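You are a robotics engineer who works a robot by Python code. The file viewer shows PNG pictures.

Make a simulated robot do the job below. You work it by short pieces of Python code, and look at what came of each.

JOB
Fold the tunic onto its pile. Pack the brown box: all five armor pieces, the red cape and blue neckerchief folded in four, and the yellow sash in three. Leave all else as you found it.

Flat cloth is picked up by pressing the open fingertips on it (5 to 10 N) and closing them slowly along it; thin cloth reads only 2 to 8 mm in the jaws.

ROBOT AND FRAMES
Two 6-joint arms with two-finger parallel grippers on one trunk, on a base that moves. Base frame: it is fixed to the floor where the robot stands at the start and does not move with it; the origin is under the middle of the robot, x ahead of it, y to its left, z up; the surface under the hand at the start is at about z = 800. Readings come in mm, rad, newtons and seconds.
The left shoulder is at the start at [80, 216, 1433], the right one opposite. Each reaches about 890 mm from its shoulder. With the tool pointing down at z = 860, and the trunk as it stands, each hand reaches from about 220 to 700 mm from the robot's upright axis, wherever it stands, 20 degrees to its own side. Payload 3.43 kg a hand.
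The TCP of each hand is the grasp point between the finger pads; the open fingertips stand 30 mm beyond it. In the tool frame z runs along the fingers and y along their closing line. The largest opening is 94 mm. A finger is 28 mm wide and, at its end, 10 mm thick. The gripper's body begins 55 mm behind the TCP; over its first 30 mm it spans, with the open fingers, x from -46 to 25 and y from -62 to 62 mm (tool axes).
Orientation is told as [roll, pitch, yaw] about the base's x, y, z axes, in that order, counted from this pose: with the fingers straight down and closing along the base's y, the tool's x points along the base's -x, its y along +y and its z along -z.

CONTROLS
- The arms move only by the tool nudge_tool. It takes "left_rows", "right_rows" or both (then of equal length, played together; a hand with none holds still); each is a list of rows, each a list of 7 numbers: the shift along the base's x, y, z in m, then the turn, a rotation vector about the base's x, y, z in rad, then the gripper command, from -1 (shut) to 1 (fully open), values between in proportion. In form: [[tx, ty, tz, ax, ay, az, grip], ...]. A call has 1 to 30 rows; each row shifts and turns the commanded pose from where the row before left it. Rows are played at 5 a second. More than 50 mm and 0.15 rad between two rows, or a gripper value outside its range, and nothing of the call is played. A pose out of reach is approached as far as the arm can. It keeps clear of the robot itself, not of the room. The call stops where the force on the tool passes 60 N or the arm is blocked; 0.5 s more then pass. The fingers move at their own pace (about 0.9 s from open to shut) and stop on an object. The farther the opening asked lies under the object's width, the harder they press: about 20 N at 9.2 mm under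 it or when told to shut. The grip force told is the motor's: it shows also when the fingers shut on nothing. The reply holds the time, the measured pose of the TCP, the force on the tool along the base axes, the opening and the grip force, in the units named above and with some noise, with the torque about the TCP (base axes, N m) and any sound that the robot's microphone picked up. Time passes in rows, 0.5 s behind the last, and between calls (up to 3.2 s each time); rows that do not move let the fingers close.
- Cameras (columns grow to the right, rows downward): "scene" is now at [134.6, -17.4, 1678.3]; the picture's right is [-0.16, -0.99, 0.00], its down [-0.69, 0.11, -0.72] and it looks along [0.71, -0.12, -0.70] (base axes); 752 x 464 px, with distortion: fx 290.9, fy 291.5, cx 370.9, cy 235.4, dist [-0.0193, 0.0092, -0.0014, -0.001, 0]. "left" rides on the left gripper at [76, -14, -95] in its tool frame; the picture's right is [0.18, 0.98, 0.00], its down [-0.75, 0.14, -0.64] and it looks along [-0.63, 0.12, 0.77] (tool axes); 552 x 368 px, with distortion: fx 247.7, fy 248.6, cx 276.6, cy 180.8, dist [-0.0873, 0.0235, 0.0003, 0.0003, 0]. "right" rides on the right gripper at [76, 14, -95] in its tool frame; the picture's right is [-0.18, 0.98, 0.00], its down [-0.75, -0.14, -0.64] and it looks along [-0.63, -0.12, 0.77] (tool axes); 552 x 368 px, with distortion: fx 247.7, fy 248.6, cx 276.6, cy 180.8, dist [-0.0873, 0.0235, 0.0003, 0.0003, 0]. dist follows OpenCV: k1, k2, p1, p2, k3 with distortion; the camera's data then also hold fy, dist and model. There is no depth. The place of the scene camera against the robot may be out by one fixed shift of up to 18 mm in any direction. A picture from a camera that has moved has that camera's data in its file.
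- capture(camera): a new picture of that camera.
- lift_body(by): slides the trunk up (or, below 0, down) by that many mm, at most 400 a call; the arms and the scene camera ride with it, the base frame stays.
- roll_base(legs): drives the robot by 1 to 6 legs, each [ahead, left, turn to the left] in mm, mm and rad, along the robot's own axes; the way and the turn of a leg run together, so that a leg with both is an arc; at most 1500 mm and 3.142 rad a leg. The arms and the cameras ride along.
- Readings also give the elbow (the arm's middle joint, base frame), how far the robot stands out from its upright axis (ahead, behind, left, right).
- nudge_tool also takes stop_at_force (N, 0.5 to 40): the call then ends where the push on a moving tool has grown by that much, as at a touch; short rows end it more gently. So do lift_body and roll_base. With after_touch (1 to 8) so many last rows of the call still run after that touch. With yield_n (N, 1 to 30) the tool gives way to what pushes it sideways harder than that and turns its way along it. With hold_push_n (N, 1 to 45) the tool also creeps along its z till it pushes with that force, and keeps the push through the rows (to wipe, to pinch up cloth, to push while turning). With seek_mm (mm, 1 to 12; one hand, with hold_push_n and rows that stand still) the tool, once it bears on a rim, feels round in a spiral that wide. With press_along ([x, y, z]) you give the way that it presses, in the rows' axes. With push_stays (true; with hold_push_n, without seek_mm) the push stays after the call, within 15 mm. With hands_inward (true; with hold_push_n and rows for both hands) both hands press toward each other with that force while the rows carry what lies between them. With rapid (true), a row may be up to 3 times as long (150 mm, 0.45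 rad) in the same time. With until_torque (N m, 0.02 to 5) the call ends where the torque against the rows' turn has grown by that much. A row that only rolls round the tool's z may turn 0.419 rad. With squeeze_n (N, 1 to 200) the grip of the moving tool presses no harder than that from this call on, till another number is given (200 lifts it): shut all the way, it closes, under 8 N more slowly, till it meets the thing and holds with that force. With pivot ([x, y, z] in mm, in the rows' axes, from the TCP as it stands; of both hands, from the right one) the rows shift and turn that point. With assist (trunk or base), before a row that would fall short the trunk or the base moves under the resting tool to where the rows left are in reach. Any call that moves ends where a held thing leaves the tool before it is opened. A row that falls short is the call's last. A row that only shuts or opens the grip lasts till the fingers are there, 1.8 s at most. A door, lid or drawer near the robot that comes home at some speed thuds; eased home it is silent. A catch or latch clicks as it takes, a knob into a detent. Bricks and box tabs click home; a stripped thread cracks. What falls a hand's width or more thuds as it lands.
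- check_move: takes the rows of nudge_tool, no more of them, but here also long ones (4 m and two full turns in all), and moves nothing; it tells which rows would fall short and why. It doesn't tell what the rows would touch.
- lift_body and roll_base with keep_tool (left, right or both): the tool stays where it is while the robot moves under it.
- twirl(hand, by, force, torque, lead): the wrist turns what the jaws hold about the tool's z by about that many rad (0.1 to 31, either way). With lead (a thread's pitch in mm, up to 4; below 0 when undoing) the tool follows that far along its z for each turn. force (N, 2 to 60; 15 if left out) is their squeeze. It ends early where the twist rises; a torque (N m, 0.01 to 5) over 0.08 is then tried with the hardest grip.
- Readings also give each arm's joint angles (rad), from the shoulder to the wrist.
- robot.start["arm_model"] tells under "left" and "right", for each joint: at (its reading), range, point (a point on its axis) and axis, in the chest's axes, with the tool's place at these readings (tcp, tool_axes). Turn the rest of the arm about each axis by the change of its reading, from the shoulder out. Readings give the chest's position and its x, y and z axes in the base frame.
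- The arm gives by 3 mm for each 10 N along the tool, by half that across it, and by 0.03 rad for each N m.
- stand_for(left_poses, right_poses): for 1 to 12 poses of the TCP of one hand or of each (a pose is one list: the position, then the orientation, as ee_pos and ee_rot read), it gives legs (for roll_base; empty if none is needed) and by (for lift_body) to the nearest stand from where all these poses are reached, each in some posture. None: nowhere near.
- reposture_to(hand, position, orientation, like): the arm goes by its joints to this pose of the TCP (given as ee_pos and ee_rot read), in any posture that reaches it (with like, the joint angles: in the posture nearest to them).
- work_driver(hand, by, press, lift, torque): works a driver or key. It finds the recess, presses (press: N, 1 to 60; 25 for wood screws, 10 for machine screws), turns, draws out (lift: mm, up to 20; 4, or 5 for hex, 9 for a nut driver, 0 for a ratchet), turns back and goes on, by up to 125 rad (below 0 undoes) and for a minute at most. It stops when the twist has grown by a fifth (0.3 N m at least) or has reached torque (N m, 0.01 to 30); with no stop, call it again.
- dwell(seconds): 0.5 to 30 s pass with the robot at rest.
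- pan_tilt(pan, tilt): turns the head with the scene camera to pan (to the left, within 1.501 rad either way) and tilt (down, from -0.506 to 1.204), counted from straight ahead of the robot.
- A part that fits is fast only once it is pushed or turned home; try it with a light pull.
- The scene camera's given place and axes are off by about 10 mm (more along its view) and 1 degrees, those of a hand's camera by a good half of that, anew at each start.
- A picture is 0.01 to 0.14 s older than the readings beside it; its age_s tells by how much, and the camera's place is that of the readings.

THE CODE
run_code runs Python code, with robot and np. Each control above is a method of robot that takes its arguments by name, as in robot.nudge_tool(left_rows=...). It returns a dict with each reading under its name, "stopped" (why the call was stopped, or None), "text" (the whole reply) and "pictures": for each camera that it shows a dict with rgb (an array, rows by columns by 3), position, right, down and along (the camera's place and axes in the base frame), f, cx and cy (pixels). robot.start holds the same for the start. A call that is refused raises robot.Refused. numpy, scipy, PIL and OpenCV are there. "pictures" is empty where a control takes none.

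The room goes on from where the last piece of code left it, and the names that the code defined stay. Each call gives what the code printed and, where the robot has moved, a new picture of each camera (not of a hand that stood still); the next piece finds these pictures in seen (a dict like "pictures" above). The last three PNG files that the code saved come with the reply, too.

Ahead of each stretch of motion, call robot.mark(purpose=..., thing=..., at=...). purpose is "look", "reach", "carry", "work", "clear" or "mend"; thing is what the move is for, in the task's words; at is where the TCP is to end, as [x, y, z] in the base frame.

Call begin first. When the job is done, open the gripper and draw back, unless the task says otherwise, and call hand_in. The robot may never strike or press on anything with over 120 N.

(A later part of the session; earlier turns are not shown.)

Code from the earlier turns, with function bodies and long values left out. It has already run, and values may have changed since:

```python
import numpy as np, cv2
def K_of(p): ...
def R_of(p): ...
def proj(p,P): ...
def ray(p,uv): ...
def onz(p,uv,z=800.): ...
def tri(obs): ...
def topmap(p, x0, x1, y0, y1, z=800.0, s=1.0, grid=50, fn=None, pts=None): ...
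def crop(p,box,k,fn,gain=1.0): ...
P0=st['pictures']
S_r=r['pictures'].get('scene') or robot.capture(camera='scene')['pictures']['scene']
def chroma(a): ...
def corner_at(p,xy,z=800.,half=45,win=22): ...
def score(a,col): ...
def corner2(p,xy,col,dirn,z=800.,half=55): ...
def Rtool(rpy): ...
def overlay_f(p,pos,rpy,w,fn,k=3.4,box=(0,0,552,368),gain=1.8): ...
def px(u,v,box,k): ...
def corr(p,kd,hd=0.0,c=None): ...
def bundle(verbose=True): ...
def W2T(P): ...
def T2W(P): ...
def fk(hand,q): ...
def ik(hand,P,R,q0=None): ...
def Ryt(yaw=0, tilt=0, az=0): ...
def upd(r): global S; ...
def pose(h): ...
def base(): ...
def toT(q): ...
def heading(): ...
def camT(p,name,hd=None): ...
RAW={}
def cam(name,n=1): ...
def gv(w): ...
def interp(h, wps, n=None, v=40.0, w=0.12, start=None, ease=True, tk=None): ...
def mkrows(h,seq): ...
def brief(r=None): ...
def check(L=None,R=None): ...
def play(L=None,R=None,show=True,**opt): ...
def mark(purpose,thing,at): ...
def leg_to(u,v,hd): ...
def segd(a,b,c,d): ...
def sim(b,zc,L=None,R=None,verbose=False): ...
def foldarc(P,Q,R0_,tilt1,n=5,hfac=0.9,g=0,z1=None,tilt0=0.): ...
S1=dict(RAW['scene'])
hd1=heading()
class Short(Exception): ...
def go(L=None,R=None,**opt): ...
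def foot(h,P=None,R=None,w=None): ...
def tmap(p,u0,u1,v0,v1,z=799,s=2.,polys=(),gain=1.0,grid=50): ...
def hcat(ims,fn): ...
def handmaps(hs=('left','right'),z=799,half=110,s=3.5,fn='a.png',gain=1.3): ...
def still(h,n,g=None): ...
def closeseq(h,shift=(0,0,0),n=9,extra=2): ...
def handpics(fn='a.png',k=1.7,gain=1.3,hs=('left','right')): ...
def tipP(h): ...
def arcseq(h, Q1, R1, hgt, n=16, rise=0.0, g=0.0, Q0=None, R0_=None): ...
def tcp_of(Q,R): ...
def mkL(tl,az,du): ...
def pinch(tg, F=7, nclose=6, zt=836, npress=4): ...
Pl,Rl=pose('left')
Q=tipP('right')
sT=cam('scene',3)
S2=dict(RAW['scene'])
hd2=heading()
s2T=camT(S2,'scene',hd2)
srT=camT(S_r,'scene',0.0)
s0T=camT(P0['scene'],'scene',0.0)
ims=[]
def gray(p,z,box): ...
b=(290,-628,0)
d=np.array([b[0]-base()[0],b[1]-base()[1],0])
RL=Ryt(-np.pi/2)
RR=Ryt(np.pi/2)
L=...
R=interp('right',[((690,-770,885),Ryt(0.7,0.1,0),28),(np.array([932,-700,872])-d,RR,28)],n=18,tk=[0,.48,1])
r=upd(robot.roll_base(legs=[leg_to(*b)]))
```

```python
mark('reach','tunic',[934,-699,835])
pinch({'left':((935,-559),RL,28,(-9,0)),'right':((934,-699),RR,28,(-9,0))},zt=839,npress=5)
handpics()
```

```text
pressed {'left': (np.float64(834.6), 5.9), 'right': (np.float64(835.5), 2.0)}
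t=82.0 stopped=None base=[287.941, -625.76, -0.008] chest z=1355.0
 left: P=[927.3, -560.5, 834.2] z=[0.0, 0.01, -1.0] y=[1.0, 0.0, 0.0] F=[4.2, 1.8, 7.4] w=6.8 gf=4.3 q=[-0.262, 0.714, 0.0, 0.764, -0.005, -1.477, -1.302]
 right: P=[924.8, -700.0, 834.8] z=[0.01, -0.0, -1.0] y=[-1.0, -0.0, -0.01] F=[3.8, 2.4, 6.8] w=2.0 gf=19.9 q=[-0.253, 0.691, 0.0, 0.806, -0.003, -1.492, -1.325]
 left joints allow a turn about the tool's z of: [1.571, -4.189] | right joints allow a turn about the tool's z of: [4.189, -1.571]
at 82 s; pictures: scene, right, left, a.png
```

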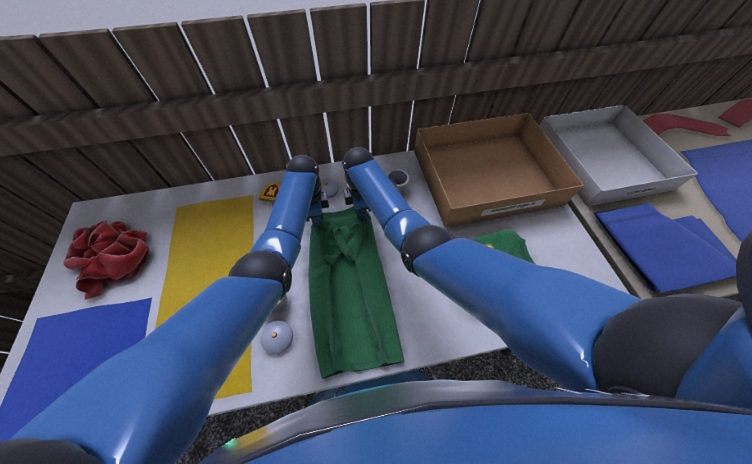

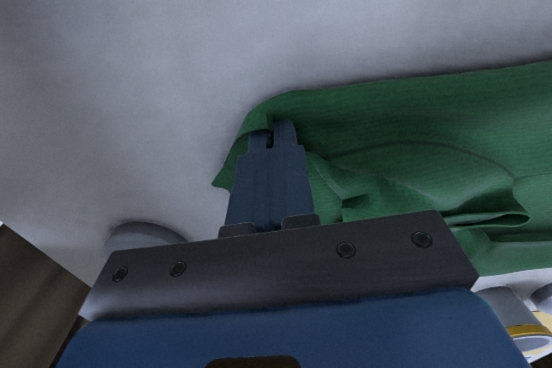

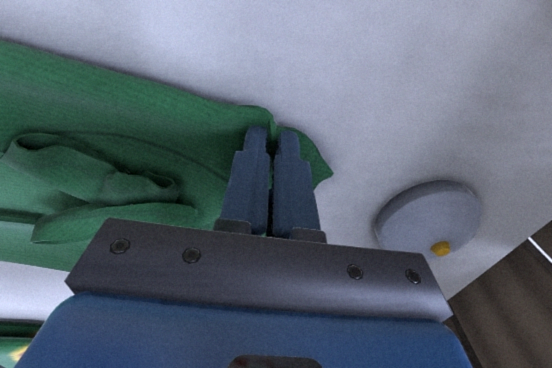

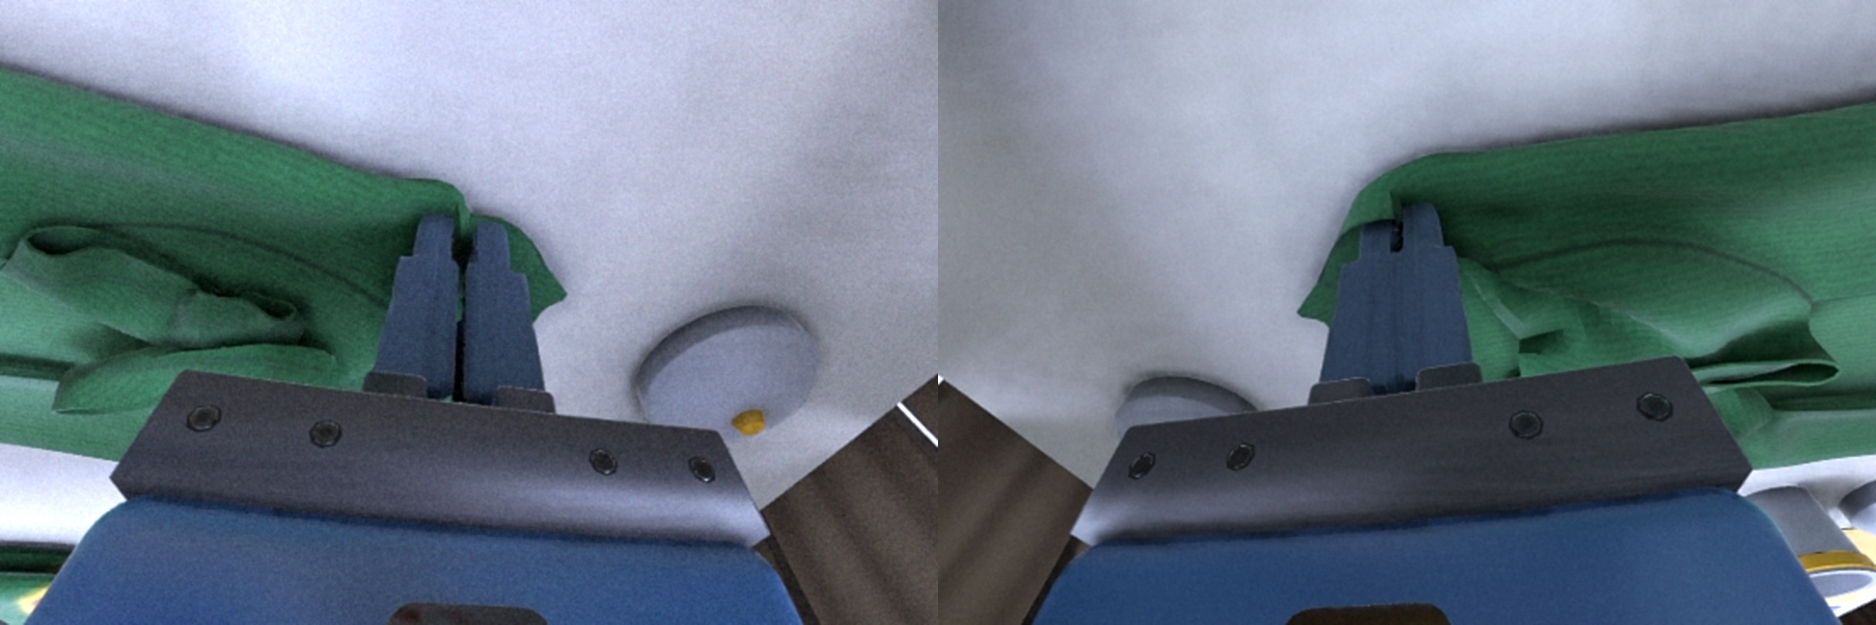

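```python
mark('work','tunic',[900,-700,880])
RL1=Ryt(-np.pi/2,0.1,0); RR1=Ryt(np.pi/2,0.1,0)
go(interp('left',[((922,-559,850),RL,0),((898,-558,880),RL1,0)],n=5),interp('right',[((920,-700,850),RR,0),((897,-700,880),RR1,0)],n=5))
handpics()
crop(cam('scene',2),(270,150,450,400),4,'b.png',1.5)
```

```text
t=84.3 stopped=None base=[287.941, -625.76, -0.008] chest z=1355.0
 left: P=[896.8, -556.0, 874.9] z=[0.09, -0.01, -1.0] y=[1.0, -0.01, 0.09] F=[0.9, 1.8, -1.4] w=3.7 gf=19.9 q=[-0.274, 0.508, 0.0, 1.25, -0.021, -1.667, -1.3]
 right: P=[896.7, -700.0, 876.7] z=[0.09, 0.0, -1.0] y=[-1.0, -0.0, -0.09] F=[1.1, 1.0, 0.4] w=2.0 gf=20.5 q=[-0.274, 0.51, 0.0, 1.253, -0.024, -1.672, -1.306]
 left joints allow a turn about the tool's z of: [1.571, -4.189] | right joints allow a turn about the tool's z of: [4.189, -1.571]
at 85 s; pictures: scene, right, left, a.png, b.png
```

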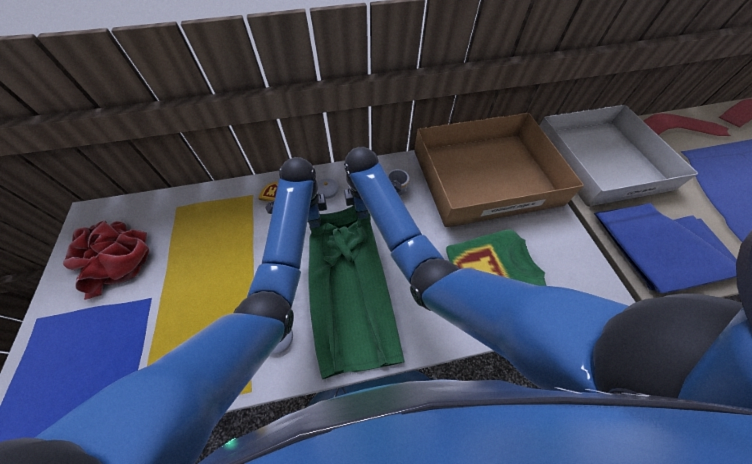

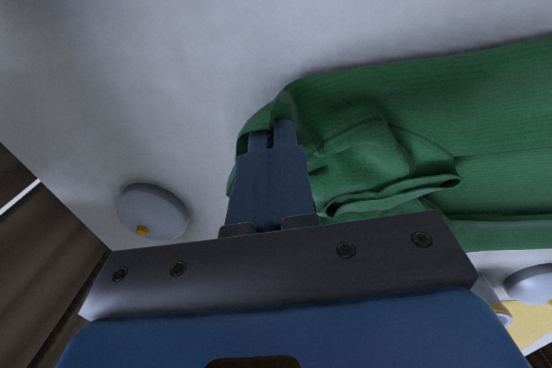

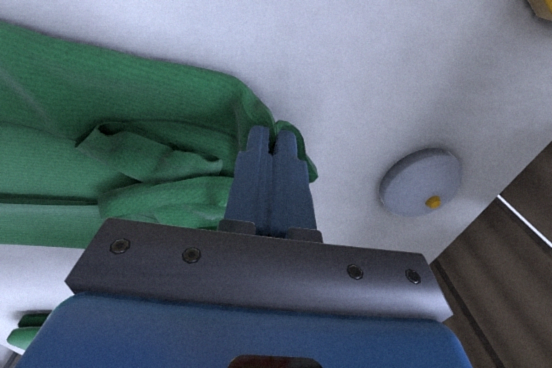

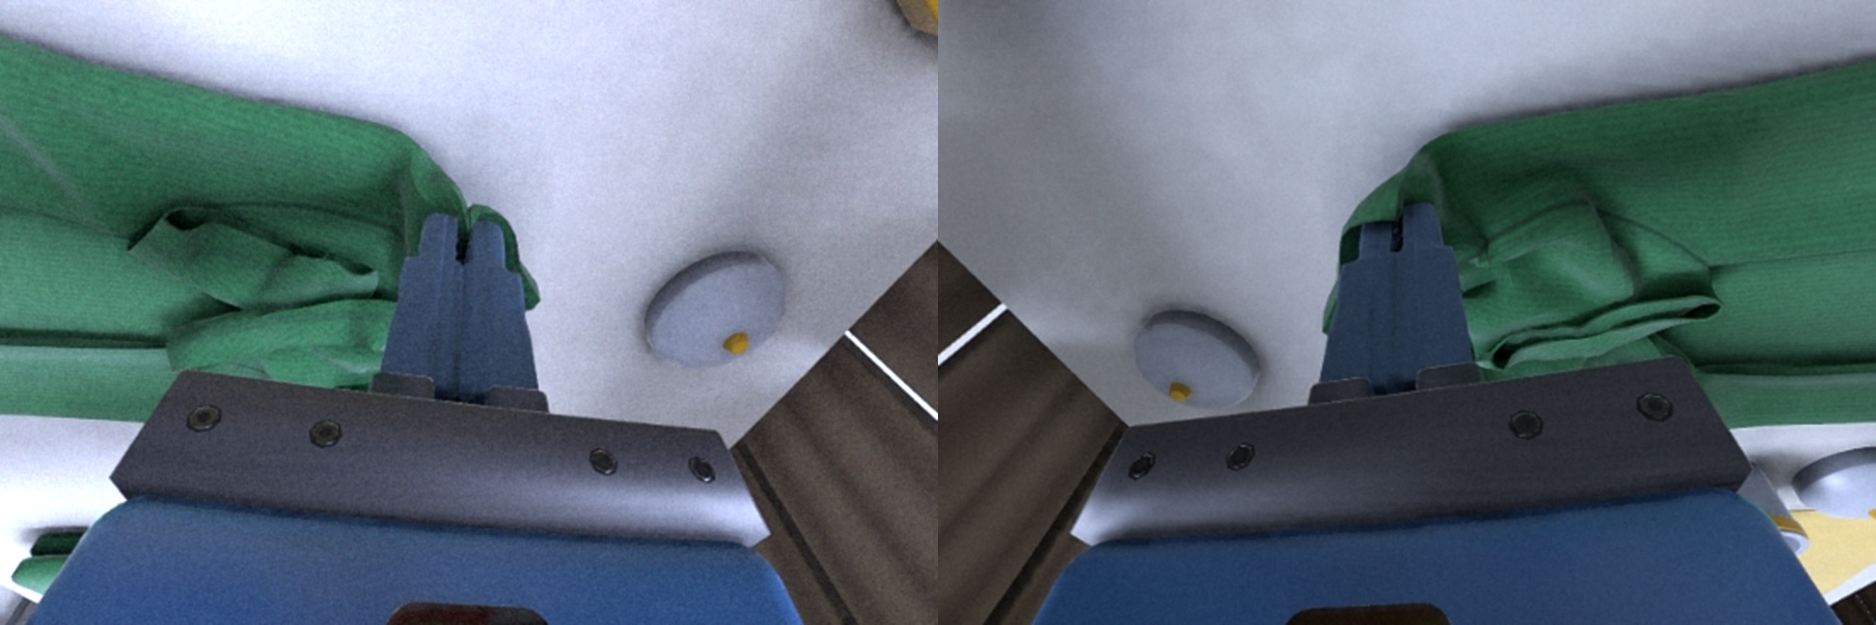

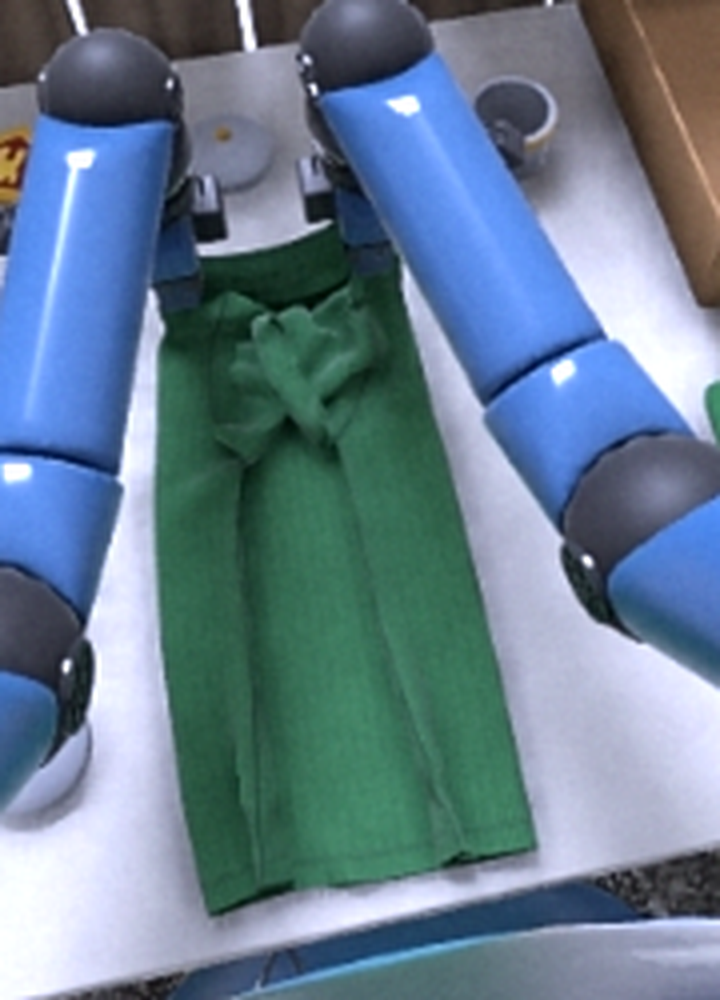

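```python
def pair(Qu,z,tilt,vl=-557,vr=-701):
    a=Ryt(-np.pi/2,tilt,0); b_=Ryt(np.pi/2,tilt,0)
    return (tcp_of((Qu,vl,z),a),a,0),(tcp_of((Qu,vr,z),b_),b_,0)
w1=pair(850,900,0.3); w2=pair(780,925,0.55)
mark('work','tunic',pair(522,829,0.9)[1][0])
go(interp('left',[w1[0],w2[0]],n=7),interp('right',[w1[1],w2[1]],n=7),show=False)
r=upd(robot.roll_base(legs=[leg_to(135,-628,0)])); brief(r)
w1=pair(570,885,0.75); w2=pair(530,836,0.9)
go(interp('left',[w1[0],w2[0]],n=8),interp('right',[w1[1],w2[1]],n=8))
handpics()
sT=cam('scene',3)
tmap(sT,420,1000,-900,-380,z=810,s=1.7,gain=1.4).save('b.png')
```

```text
t=88.5 stopped=None base=[130.592, -622.99, 0.012] chest z=1355.1
 left: P=[608.1, -553.3, 944.5] z=[0.52, 0.0, -0.85] y=[0.85, 0.01, 0.52] F=[4.0, 1.9, -1.0] w=3.7 gf=19.9 q=[-0.461, -0.014, 0.0, 2.108, -0.232, -1.595, -1.171]
 right: P=[610.4, -698.2, 944.7] z=[0.52, 0.01, -0.85] y=[-0.85, -0.01, -0.52] F=[-0.1, 2.0, 0.9] w=2.0 gf=20.0 q=[-0.447, -0.017, 0.0, 2.112, -0.222, -1.587, -1.187]
t=90.7 stopped=None base=[130.891, -622.972, 0.012] chest z=1355.1
 left: P=[514.3, -557.4, 850.0] z=[0.78, -0.0, -0.62] y=[0.62, -0.0, 0.78] F=[3.6, 1.4, -1.5] w=3.7 gf=20.3 q=[-0.799, -0.419, 0.0, 2.007, -0.721, -1.004, -0.567]
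 right: P=[514.4, -701.0, 849.4] z=[0.78, 0.0, -0.62] y=[-0.62, 0.0, -0.78] F=[0.7, 2.1, 2.3] w=2.0 gf=20.2 q=[-0.782, -0.435, 0.0, 2.014, -0.726, -0.991, -0.557]
 left joints allow a turn about the tool's z of: [2.443, -3.491] | right joints allow a turn about the tool's z of: [3.491, -2.443]
at 91 s; pictures: scene, right, left, a.png, b.png
```

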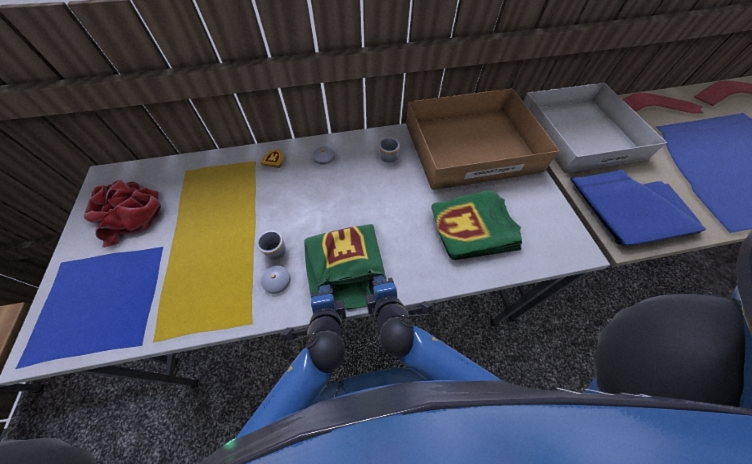

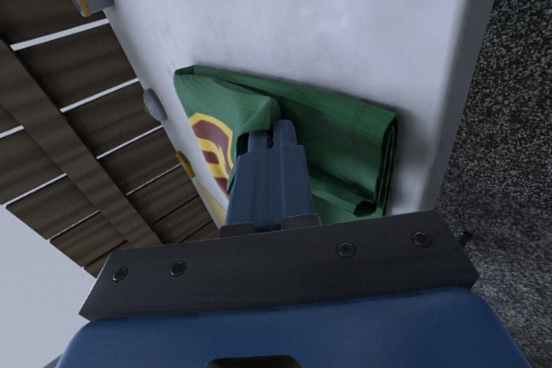

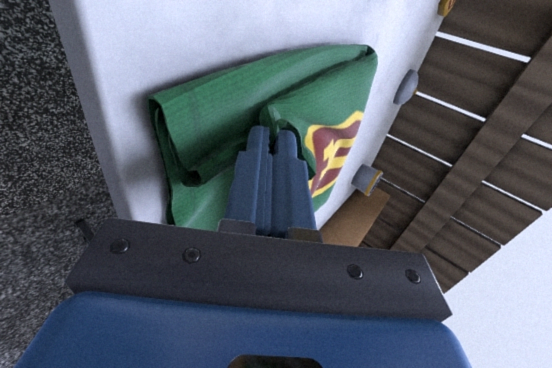

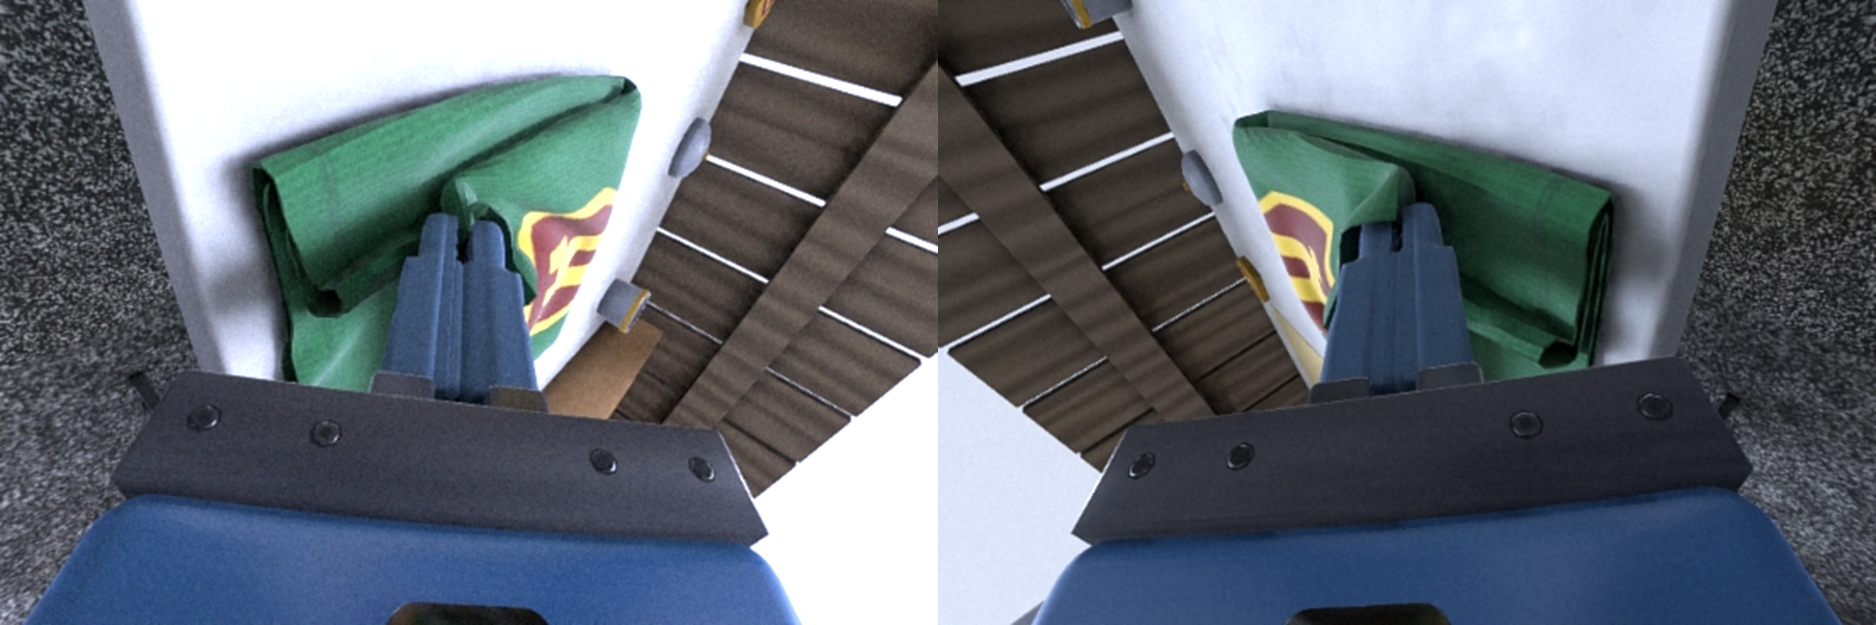

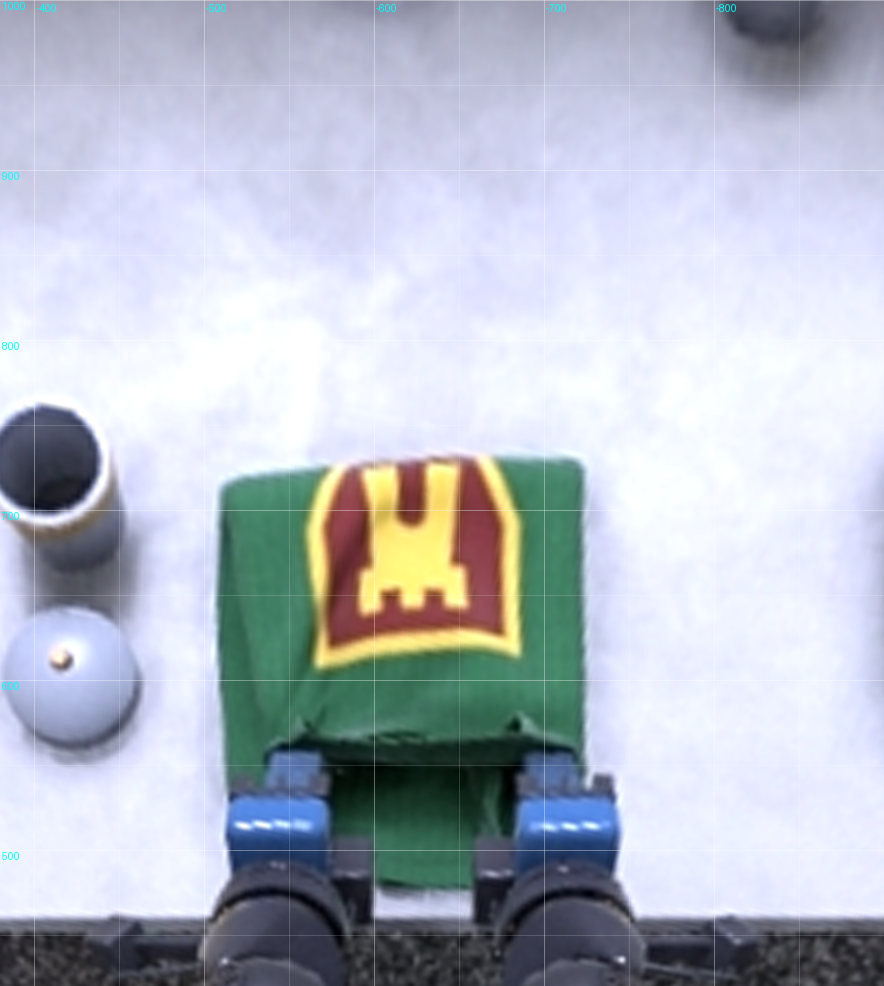

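```python
w1=pair(508,833,0.92,-552,-702); w2=pair(493,829,0.95,-548,-703)
L=interp('left',[w1[0],w2[0]],n=4); R=interp('right',[w1[1],w2[1]],n=4)
for seq in (L,R):
    P,Rx,_=seq[-1]; n_=np.array([np.cos(.95),0,np.sin(.95)])
    seq+= [(P+n_*3,Rx,10),(P+n_*6,Rx,16),(P+n_*6,Rx,16)]+[(P+n_*6+np.array(o),Rx,16) for o in [(-6,0,0),(-16,0,1),(-28,0,3),(-38,0,8),(-42,0,20),(-36,0,38),(-20,0,55)]]
mark('work','tunic',R[3][0])
go(L,R)
handpics()
sT=cam('scene',3)
tmap(sT,420,800,-800,-450,z=812,s=2.4,gain=1.4).save('b.png')
```

```text
Traceback (most recent call last):
  File "code40", line 8, in <module>
    go(L,R)
    ~~^^^^^
  File "code16", line 9, in go
    if 'short' in t or 'meet' in t: raise Short(t)
                                    ^^^^^^^^^^^^^^
Short: left hand would fall short: row 11, 12 (row 11: the arm would meet the robot's body; short by 11.0 mm and 0.0 rad; another posture of the arm reaches the last pose; with assist the robot looks for a place from which the rows are in reach)
right hand would fall short: row 10, 11, 12 (row 10: the arm would meet the robot's body; short by 3.0 mm and 0.0 rad; another posture of the arm reaches the last pose; with assist the robot looks for a place from which the rows are in reach)
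at 91 s; pictures: scene
```

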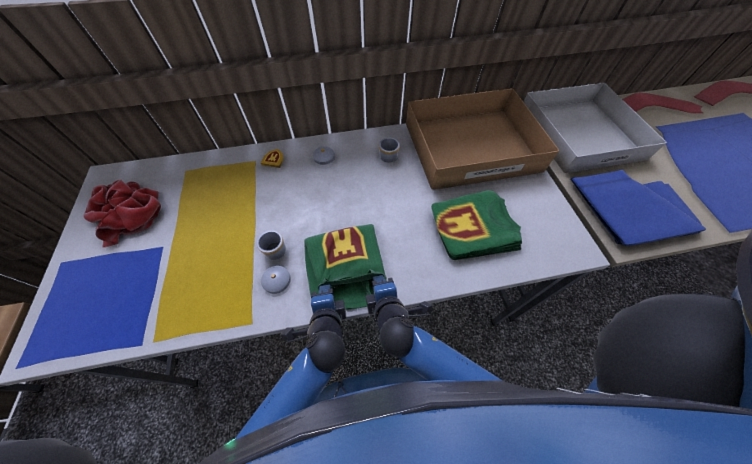

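```python
w1=pair(508,833,0.92,-552,-702); w2=pair(493,829,0.95,-548,-703)
L=interp('left',[w1[0],w2[0]],n=4); R=interp('right',[w1[1],w2[1]],n=4)
for (u,z,tl,g) in [(495,831,.95,10),(497,834,.95,16),(497,834,.95,16),(491,835,.93,16),(481,836,.89,16),(469,838,.83,16),(459,844,.76,16),(456,858,.69,16),(464,877,.62,16),(482,893,.55,16)]:
    a,b_=pair(u,z,tl,-548,-703); L.append((a[0],a[1],g)); R.append((b_[0],b_[1],g))
mark('work','tunic',R[3][0])
go(L,R)
handpics()
sT=cam('scene',3)
tmap(sT,420,800,-800,-450,z=812,s=2.4,gain=1.4).save('b.png')
```

```text
t=94.1 stopped=None base=[130.891, -622.972, 0.012] chest z=1355.1
 left: P=[470.8, -547.7, 911.7] z=[0.52, -0.0, -0.85] y=[0.85, -0.0, 0.52] F=[1.5, 2.7, -2.1] w=15.6 gf=0.1 q=[-0.731, -0.391, 0.0, 2.334, -0.353, -1.515, -0.909]
 right: P=[470.2, -703.3, 912.5] z=[0.52, -0.0, -0.85] y=[-0.85, -0.0, -0.52] F=[0.9, 0.6, 2.2] w=16.0 gf=0.1 q=[-0.744, -0.393, 0.0, 2.335, -0.367, -1.524, -0.885]
 left joints allow a turn about the tool's z of: [2.094, -3.84] | right joints allow a turn about the tool's z of: [3.84, -2.094]
at 94 s; pictures: scene, right, left, a.png, b.png
```

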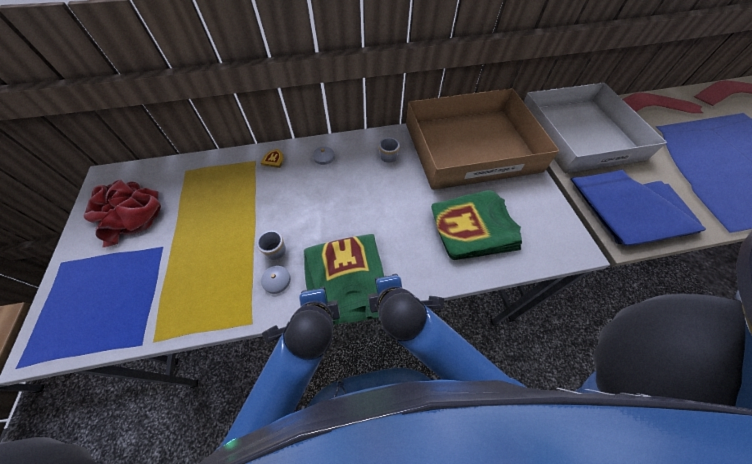

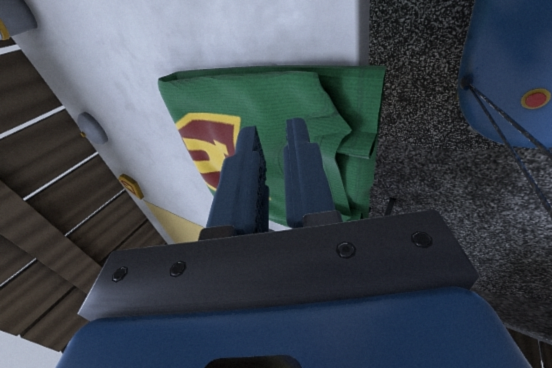

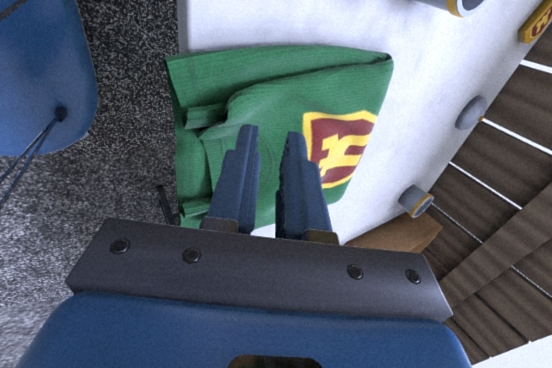

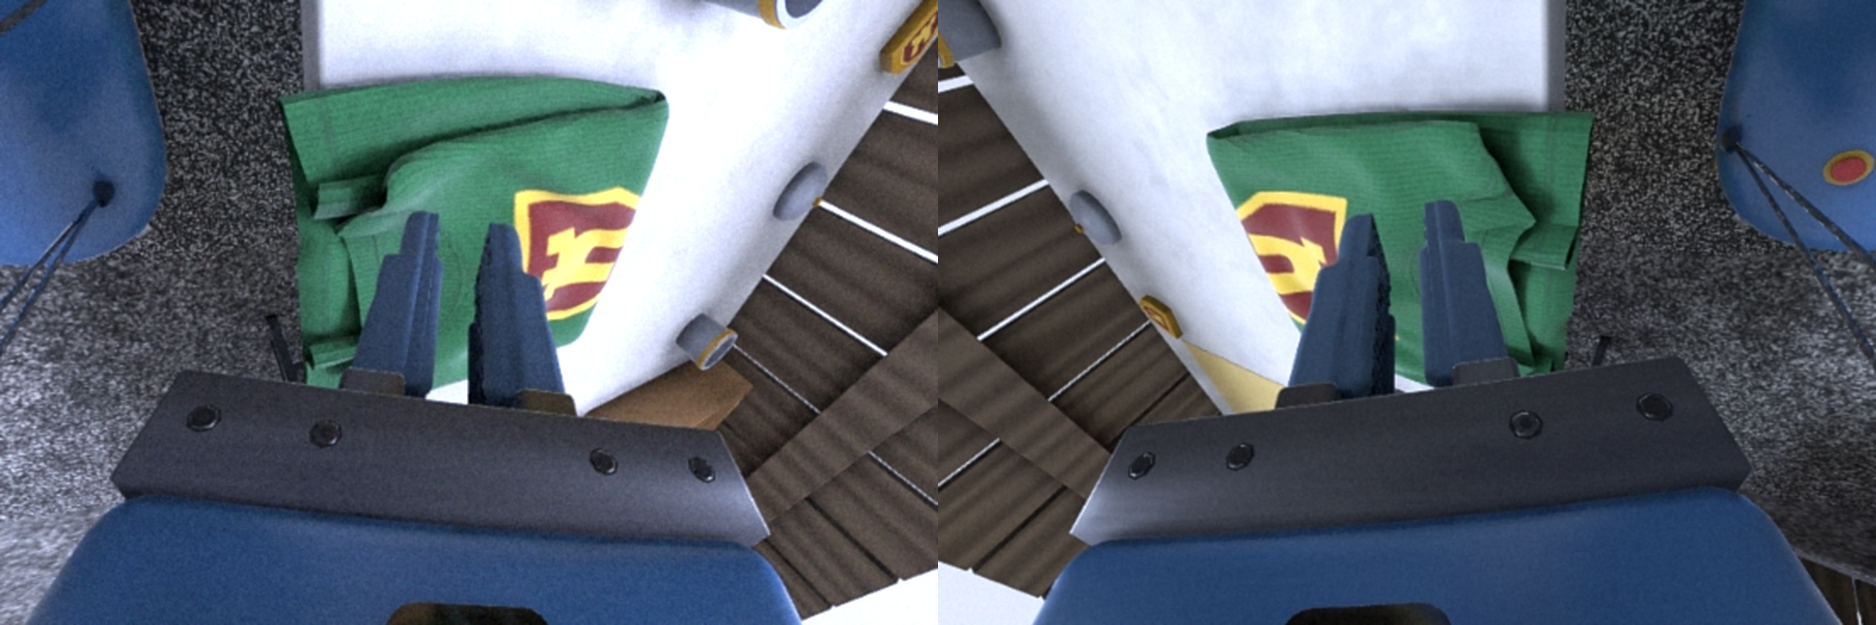

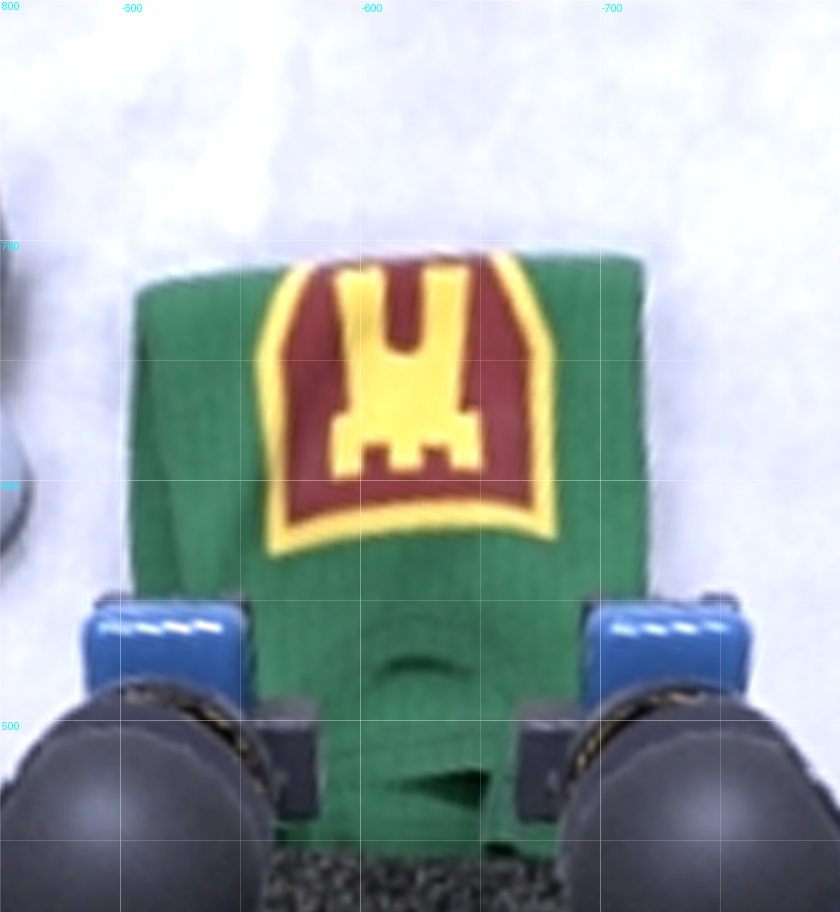

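```python
sk=0.06
RLg=Ryt(-np.pi/2+sk,0.13,np.pi); RRg=Ryt(np.pi/2+sk,0.13,np.pi)
L=interp('left',[(tcp_of((662,-536,852),RLg),RLg,46)],n=9); R=interp('right',[(tcp_of((672,-694,852),RRg),RRg,46)],n=9)
mark('reach','tunic',R[-1][0])
go(L,R)
handmaps(z=810,half=110,s=3.5)
sT=cam('scene',3)
tmap(sT,420,800,-800,-450,z=812,s=2.4,gain=1.4).save('b.png')
```

```text
t=97.7 stopped=None base=[130.891, -622.972, 0.012] chest z=1355.0
 left: P=[664.0, -536.7, 873.7] z=[-0.13, 0.0, -0.99] y=[0.99, 0.06, -0.13] F=[0.4, 3.3, -1.4] w=46.2 gf=0.0 q=[-0.265, 0.41, 0.0, 1.401, 0.03, -1.934, -1.241]
 right: P=[675.2, -693.9, 872.7] z=[-0.14, -0.0, -0.99] y=[-0.99, -0.06, 0.14] F=[3.2, 1.8, 0.5] w=45.9 gf=0.0 q=[-0.29, 0.459, 0.0, 1.321, 0.037, -1.911, -1.323]
 left joints allow a turn about the tool's z of: [1.745, -4.189] | right joints allow a turn about the tool's z of: [4.189, -1.571]
at 98 s; pictures: scene, right, left, a.png, b.png
```

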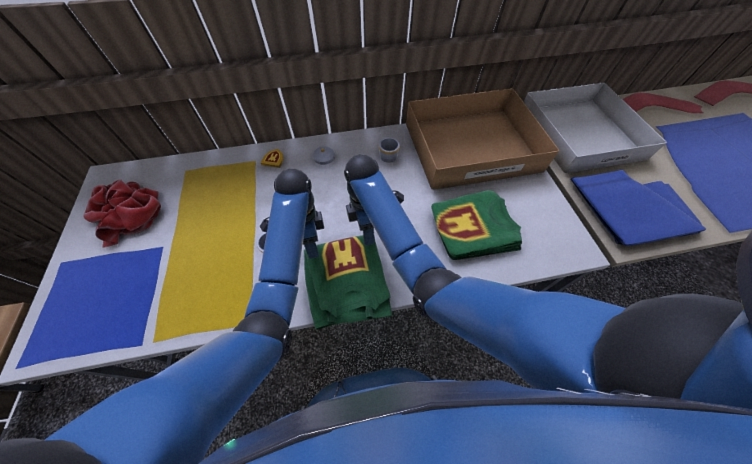

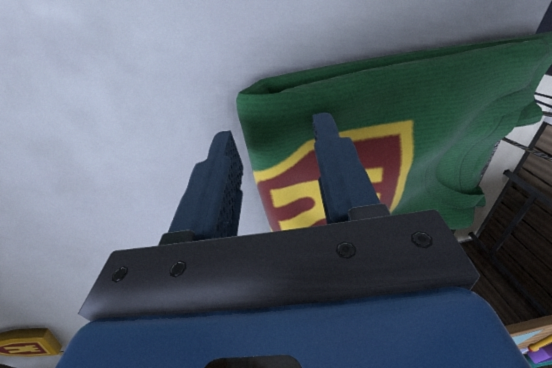

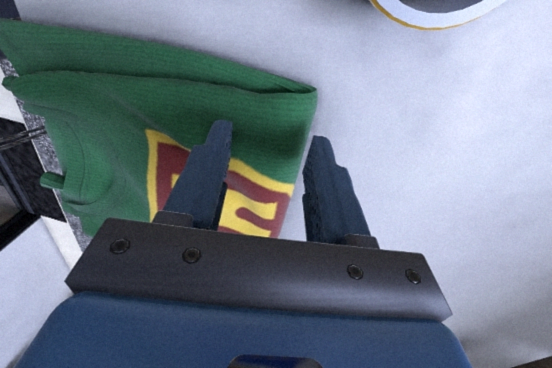

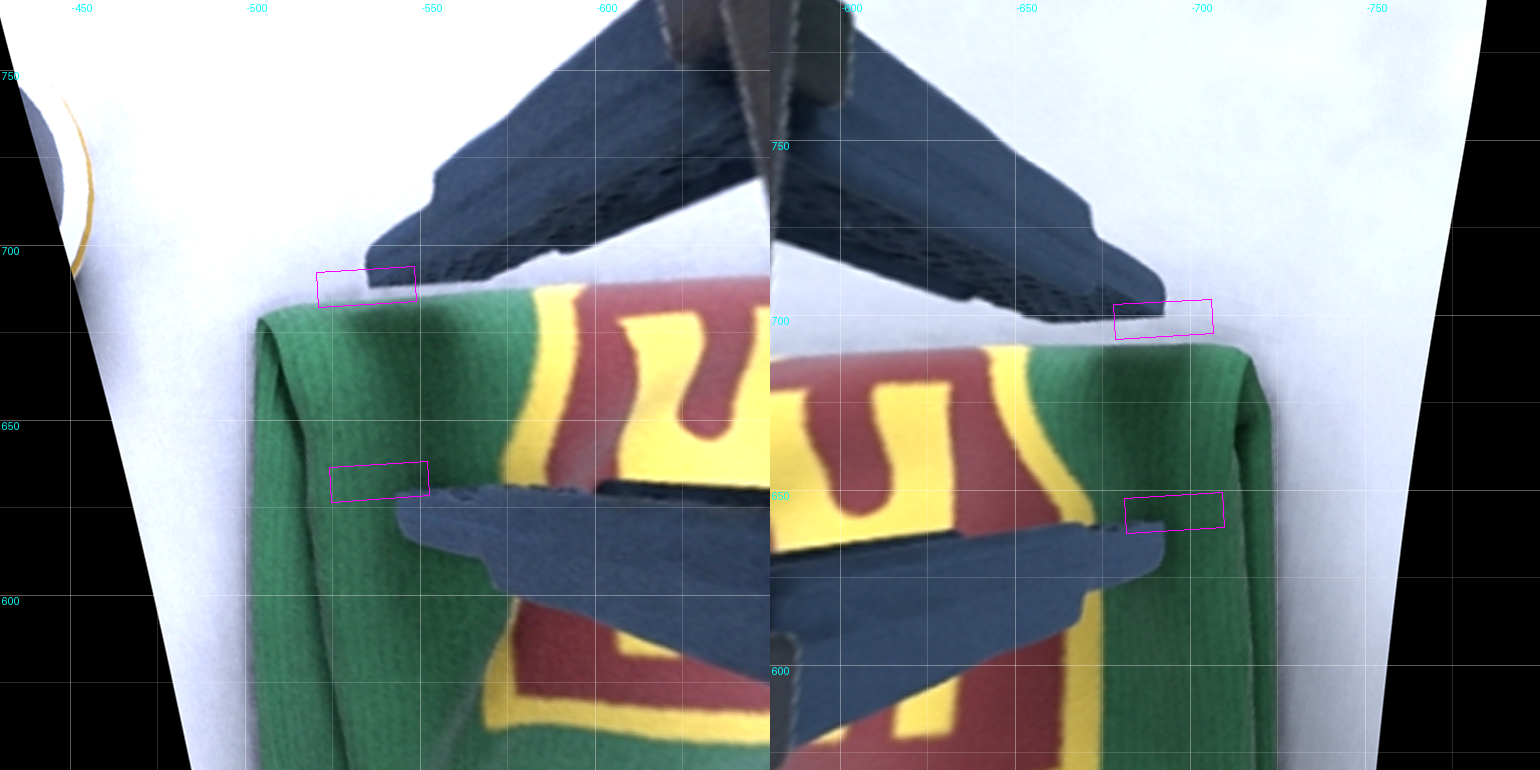

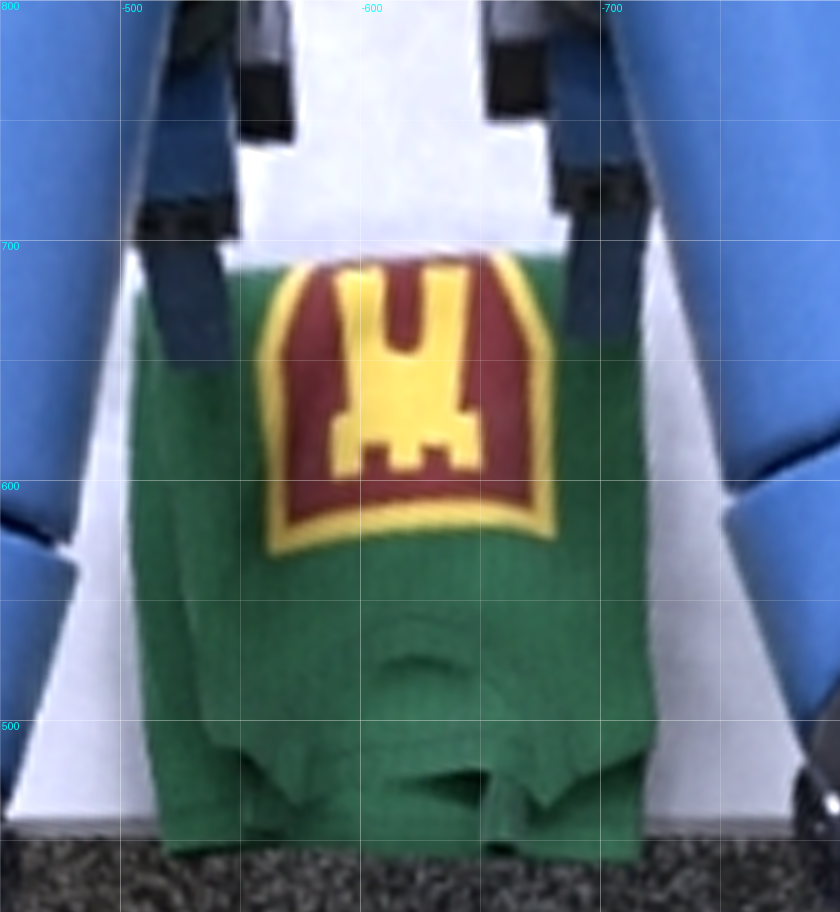

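```python
mark('reach','tunic',[678,-694,838])
pinch({'left':((670,-534),RLg,46,(-16,-1)),'right':((678,-694),RRg,46,(-16,-1))},zt=843,npress=6,nclose=8,F=8)
handpics()
```

```text
pressed {'left': (np.float64(834.4), 6.2), 'right': (np.float64(835.6), 4.2)}
t=102.9 stopped=None base=[130.792, -622.978, 0.012] chest z=1355.1
 left: P=[654.0, -535.6, 836.7] z=[-0.13, -0.0, -0.99] y=[0.99, 0.06, -0.13] F=[4.1, 2.1, 8.0] w=8.8 gf=19.6 q=[-0.264, 0.375, 0.0, 1.337, 0.037, -1.836, -1.244]
 right: P=[661.8, -693.8, 839.3] z=[-0.12, -0.0, -0.99] y=[-0.99, -0.06, 0.12] F=[4.7, 4.6, 8.0] w=8.2 gf=18.8 q=[-0.297, 0.405, 0.0, 1.3, 0.038, -1.819, -1.319]
 left joints allow a turn about the tool's z of: [1.745, -4.189] | right joints allow a turn about the tool's z of: [4.189, -1.571]
at 103 s; pictures: scene, right, left, a.png
```

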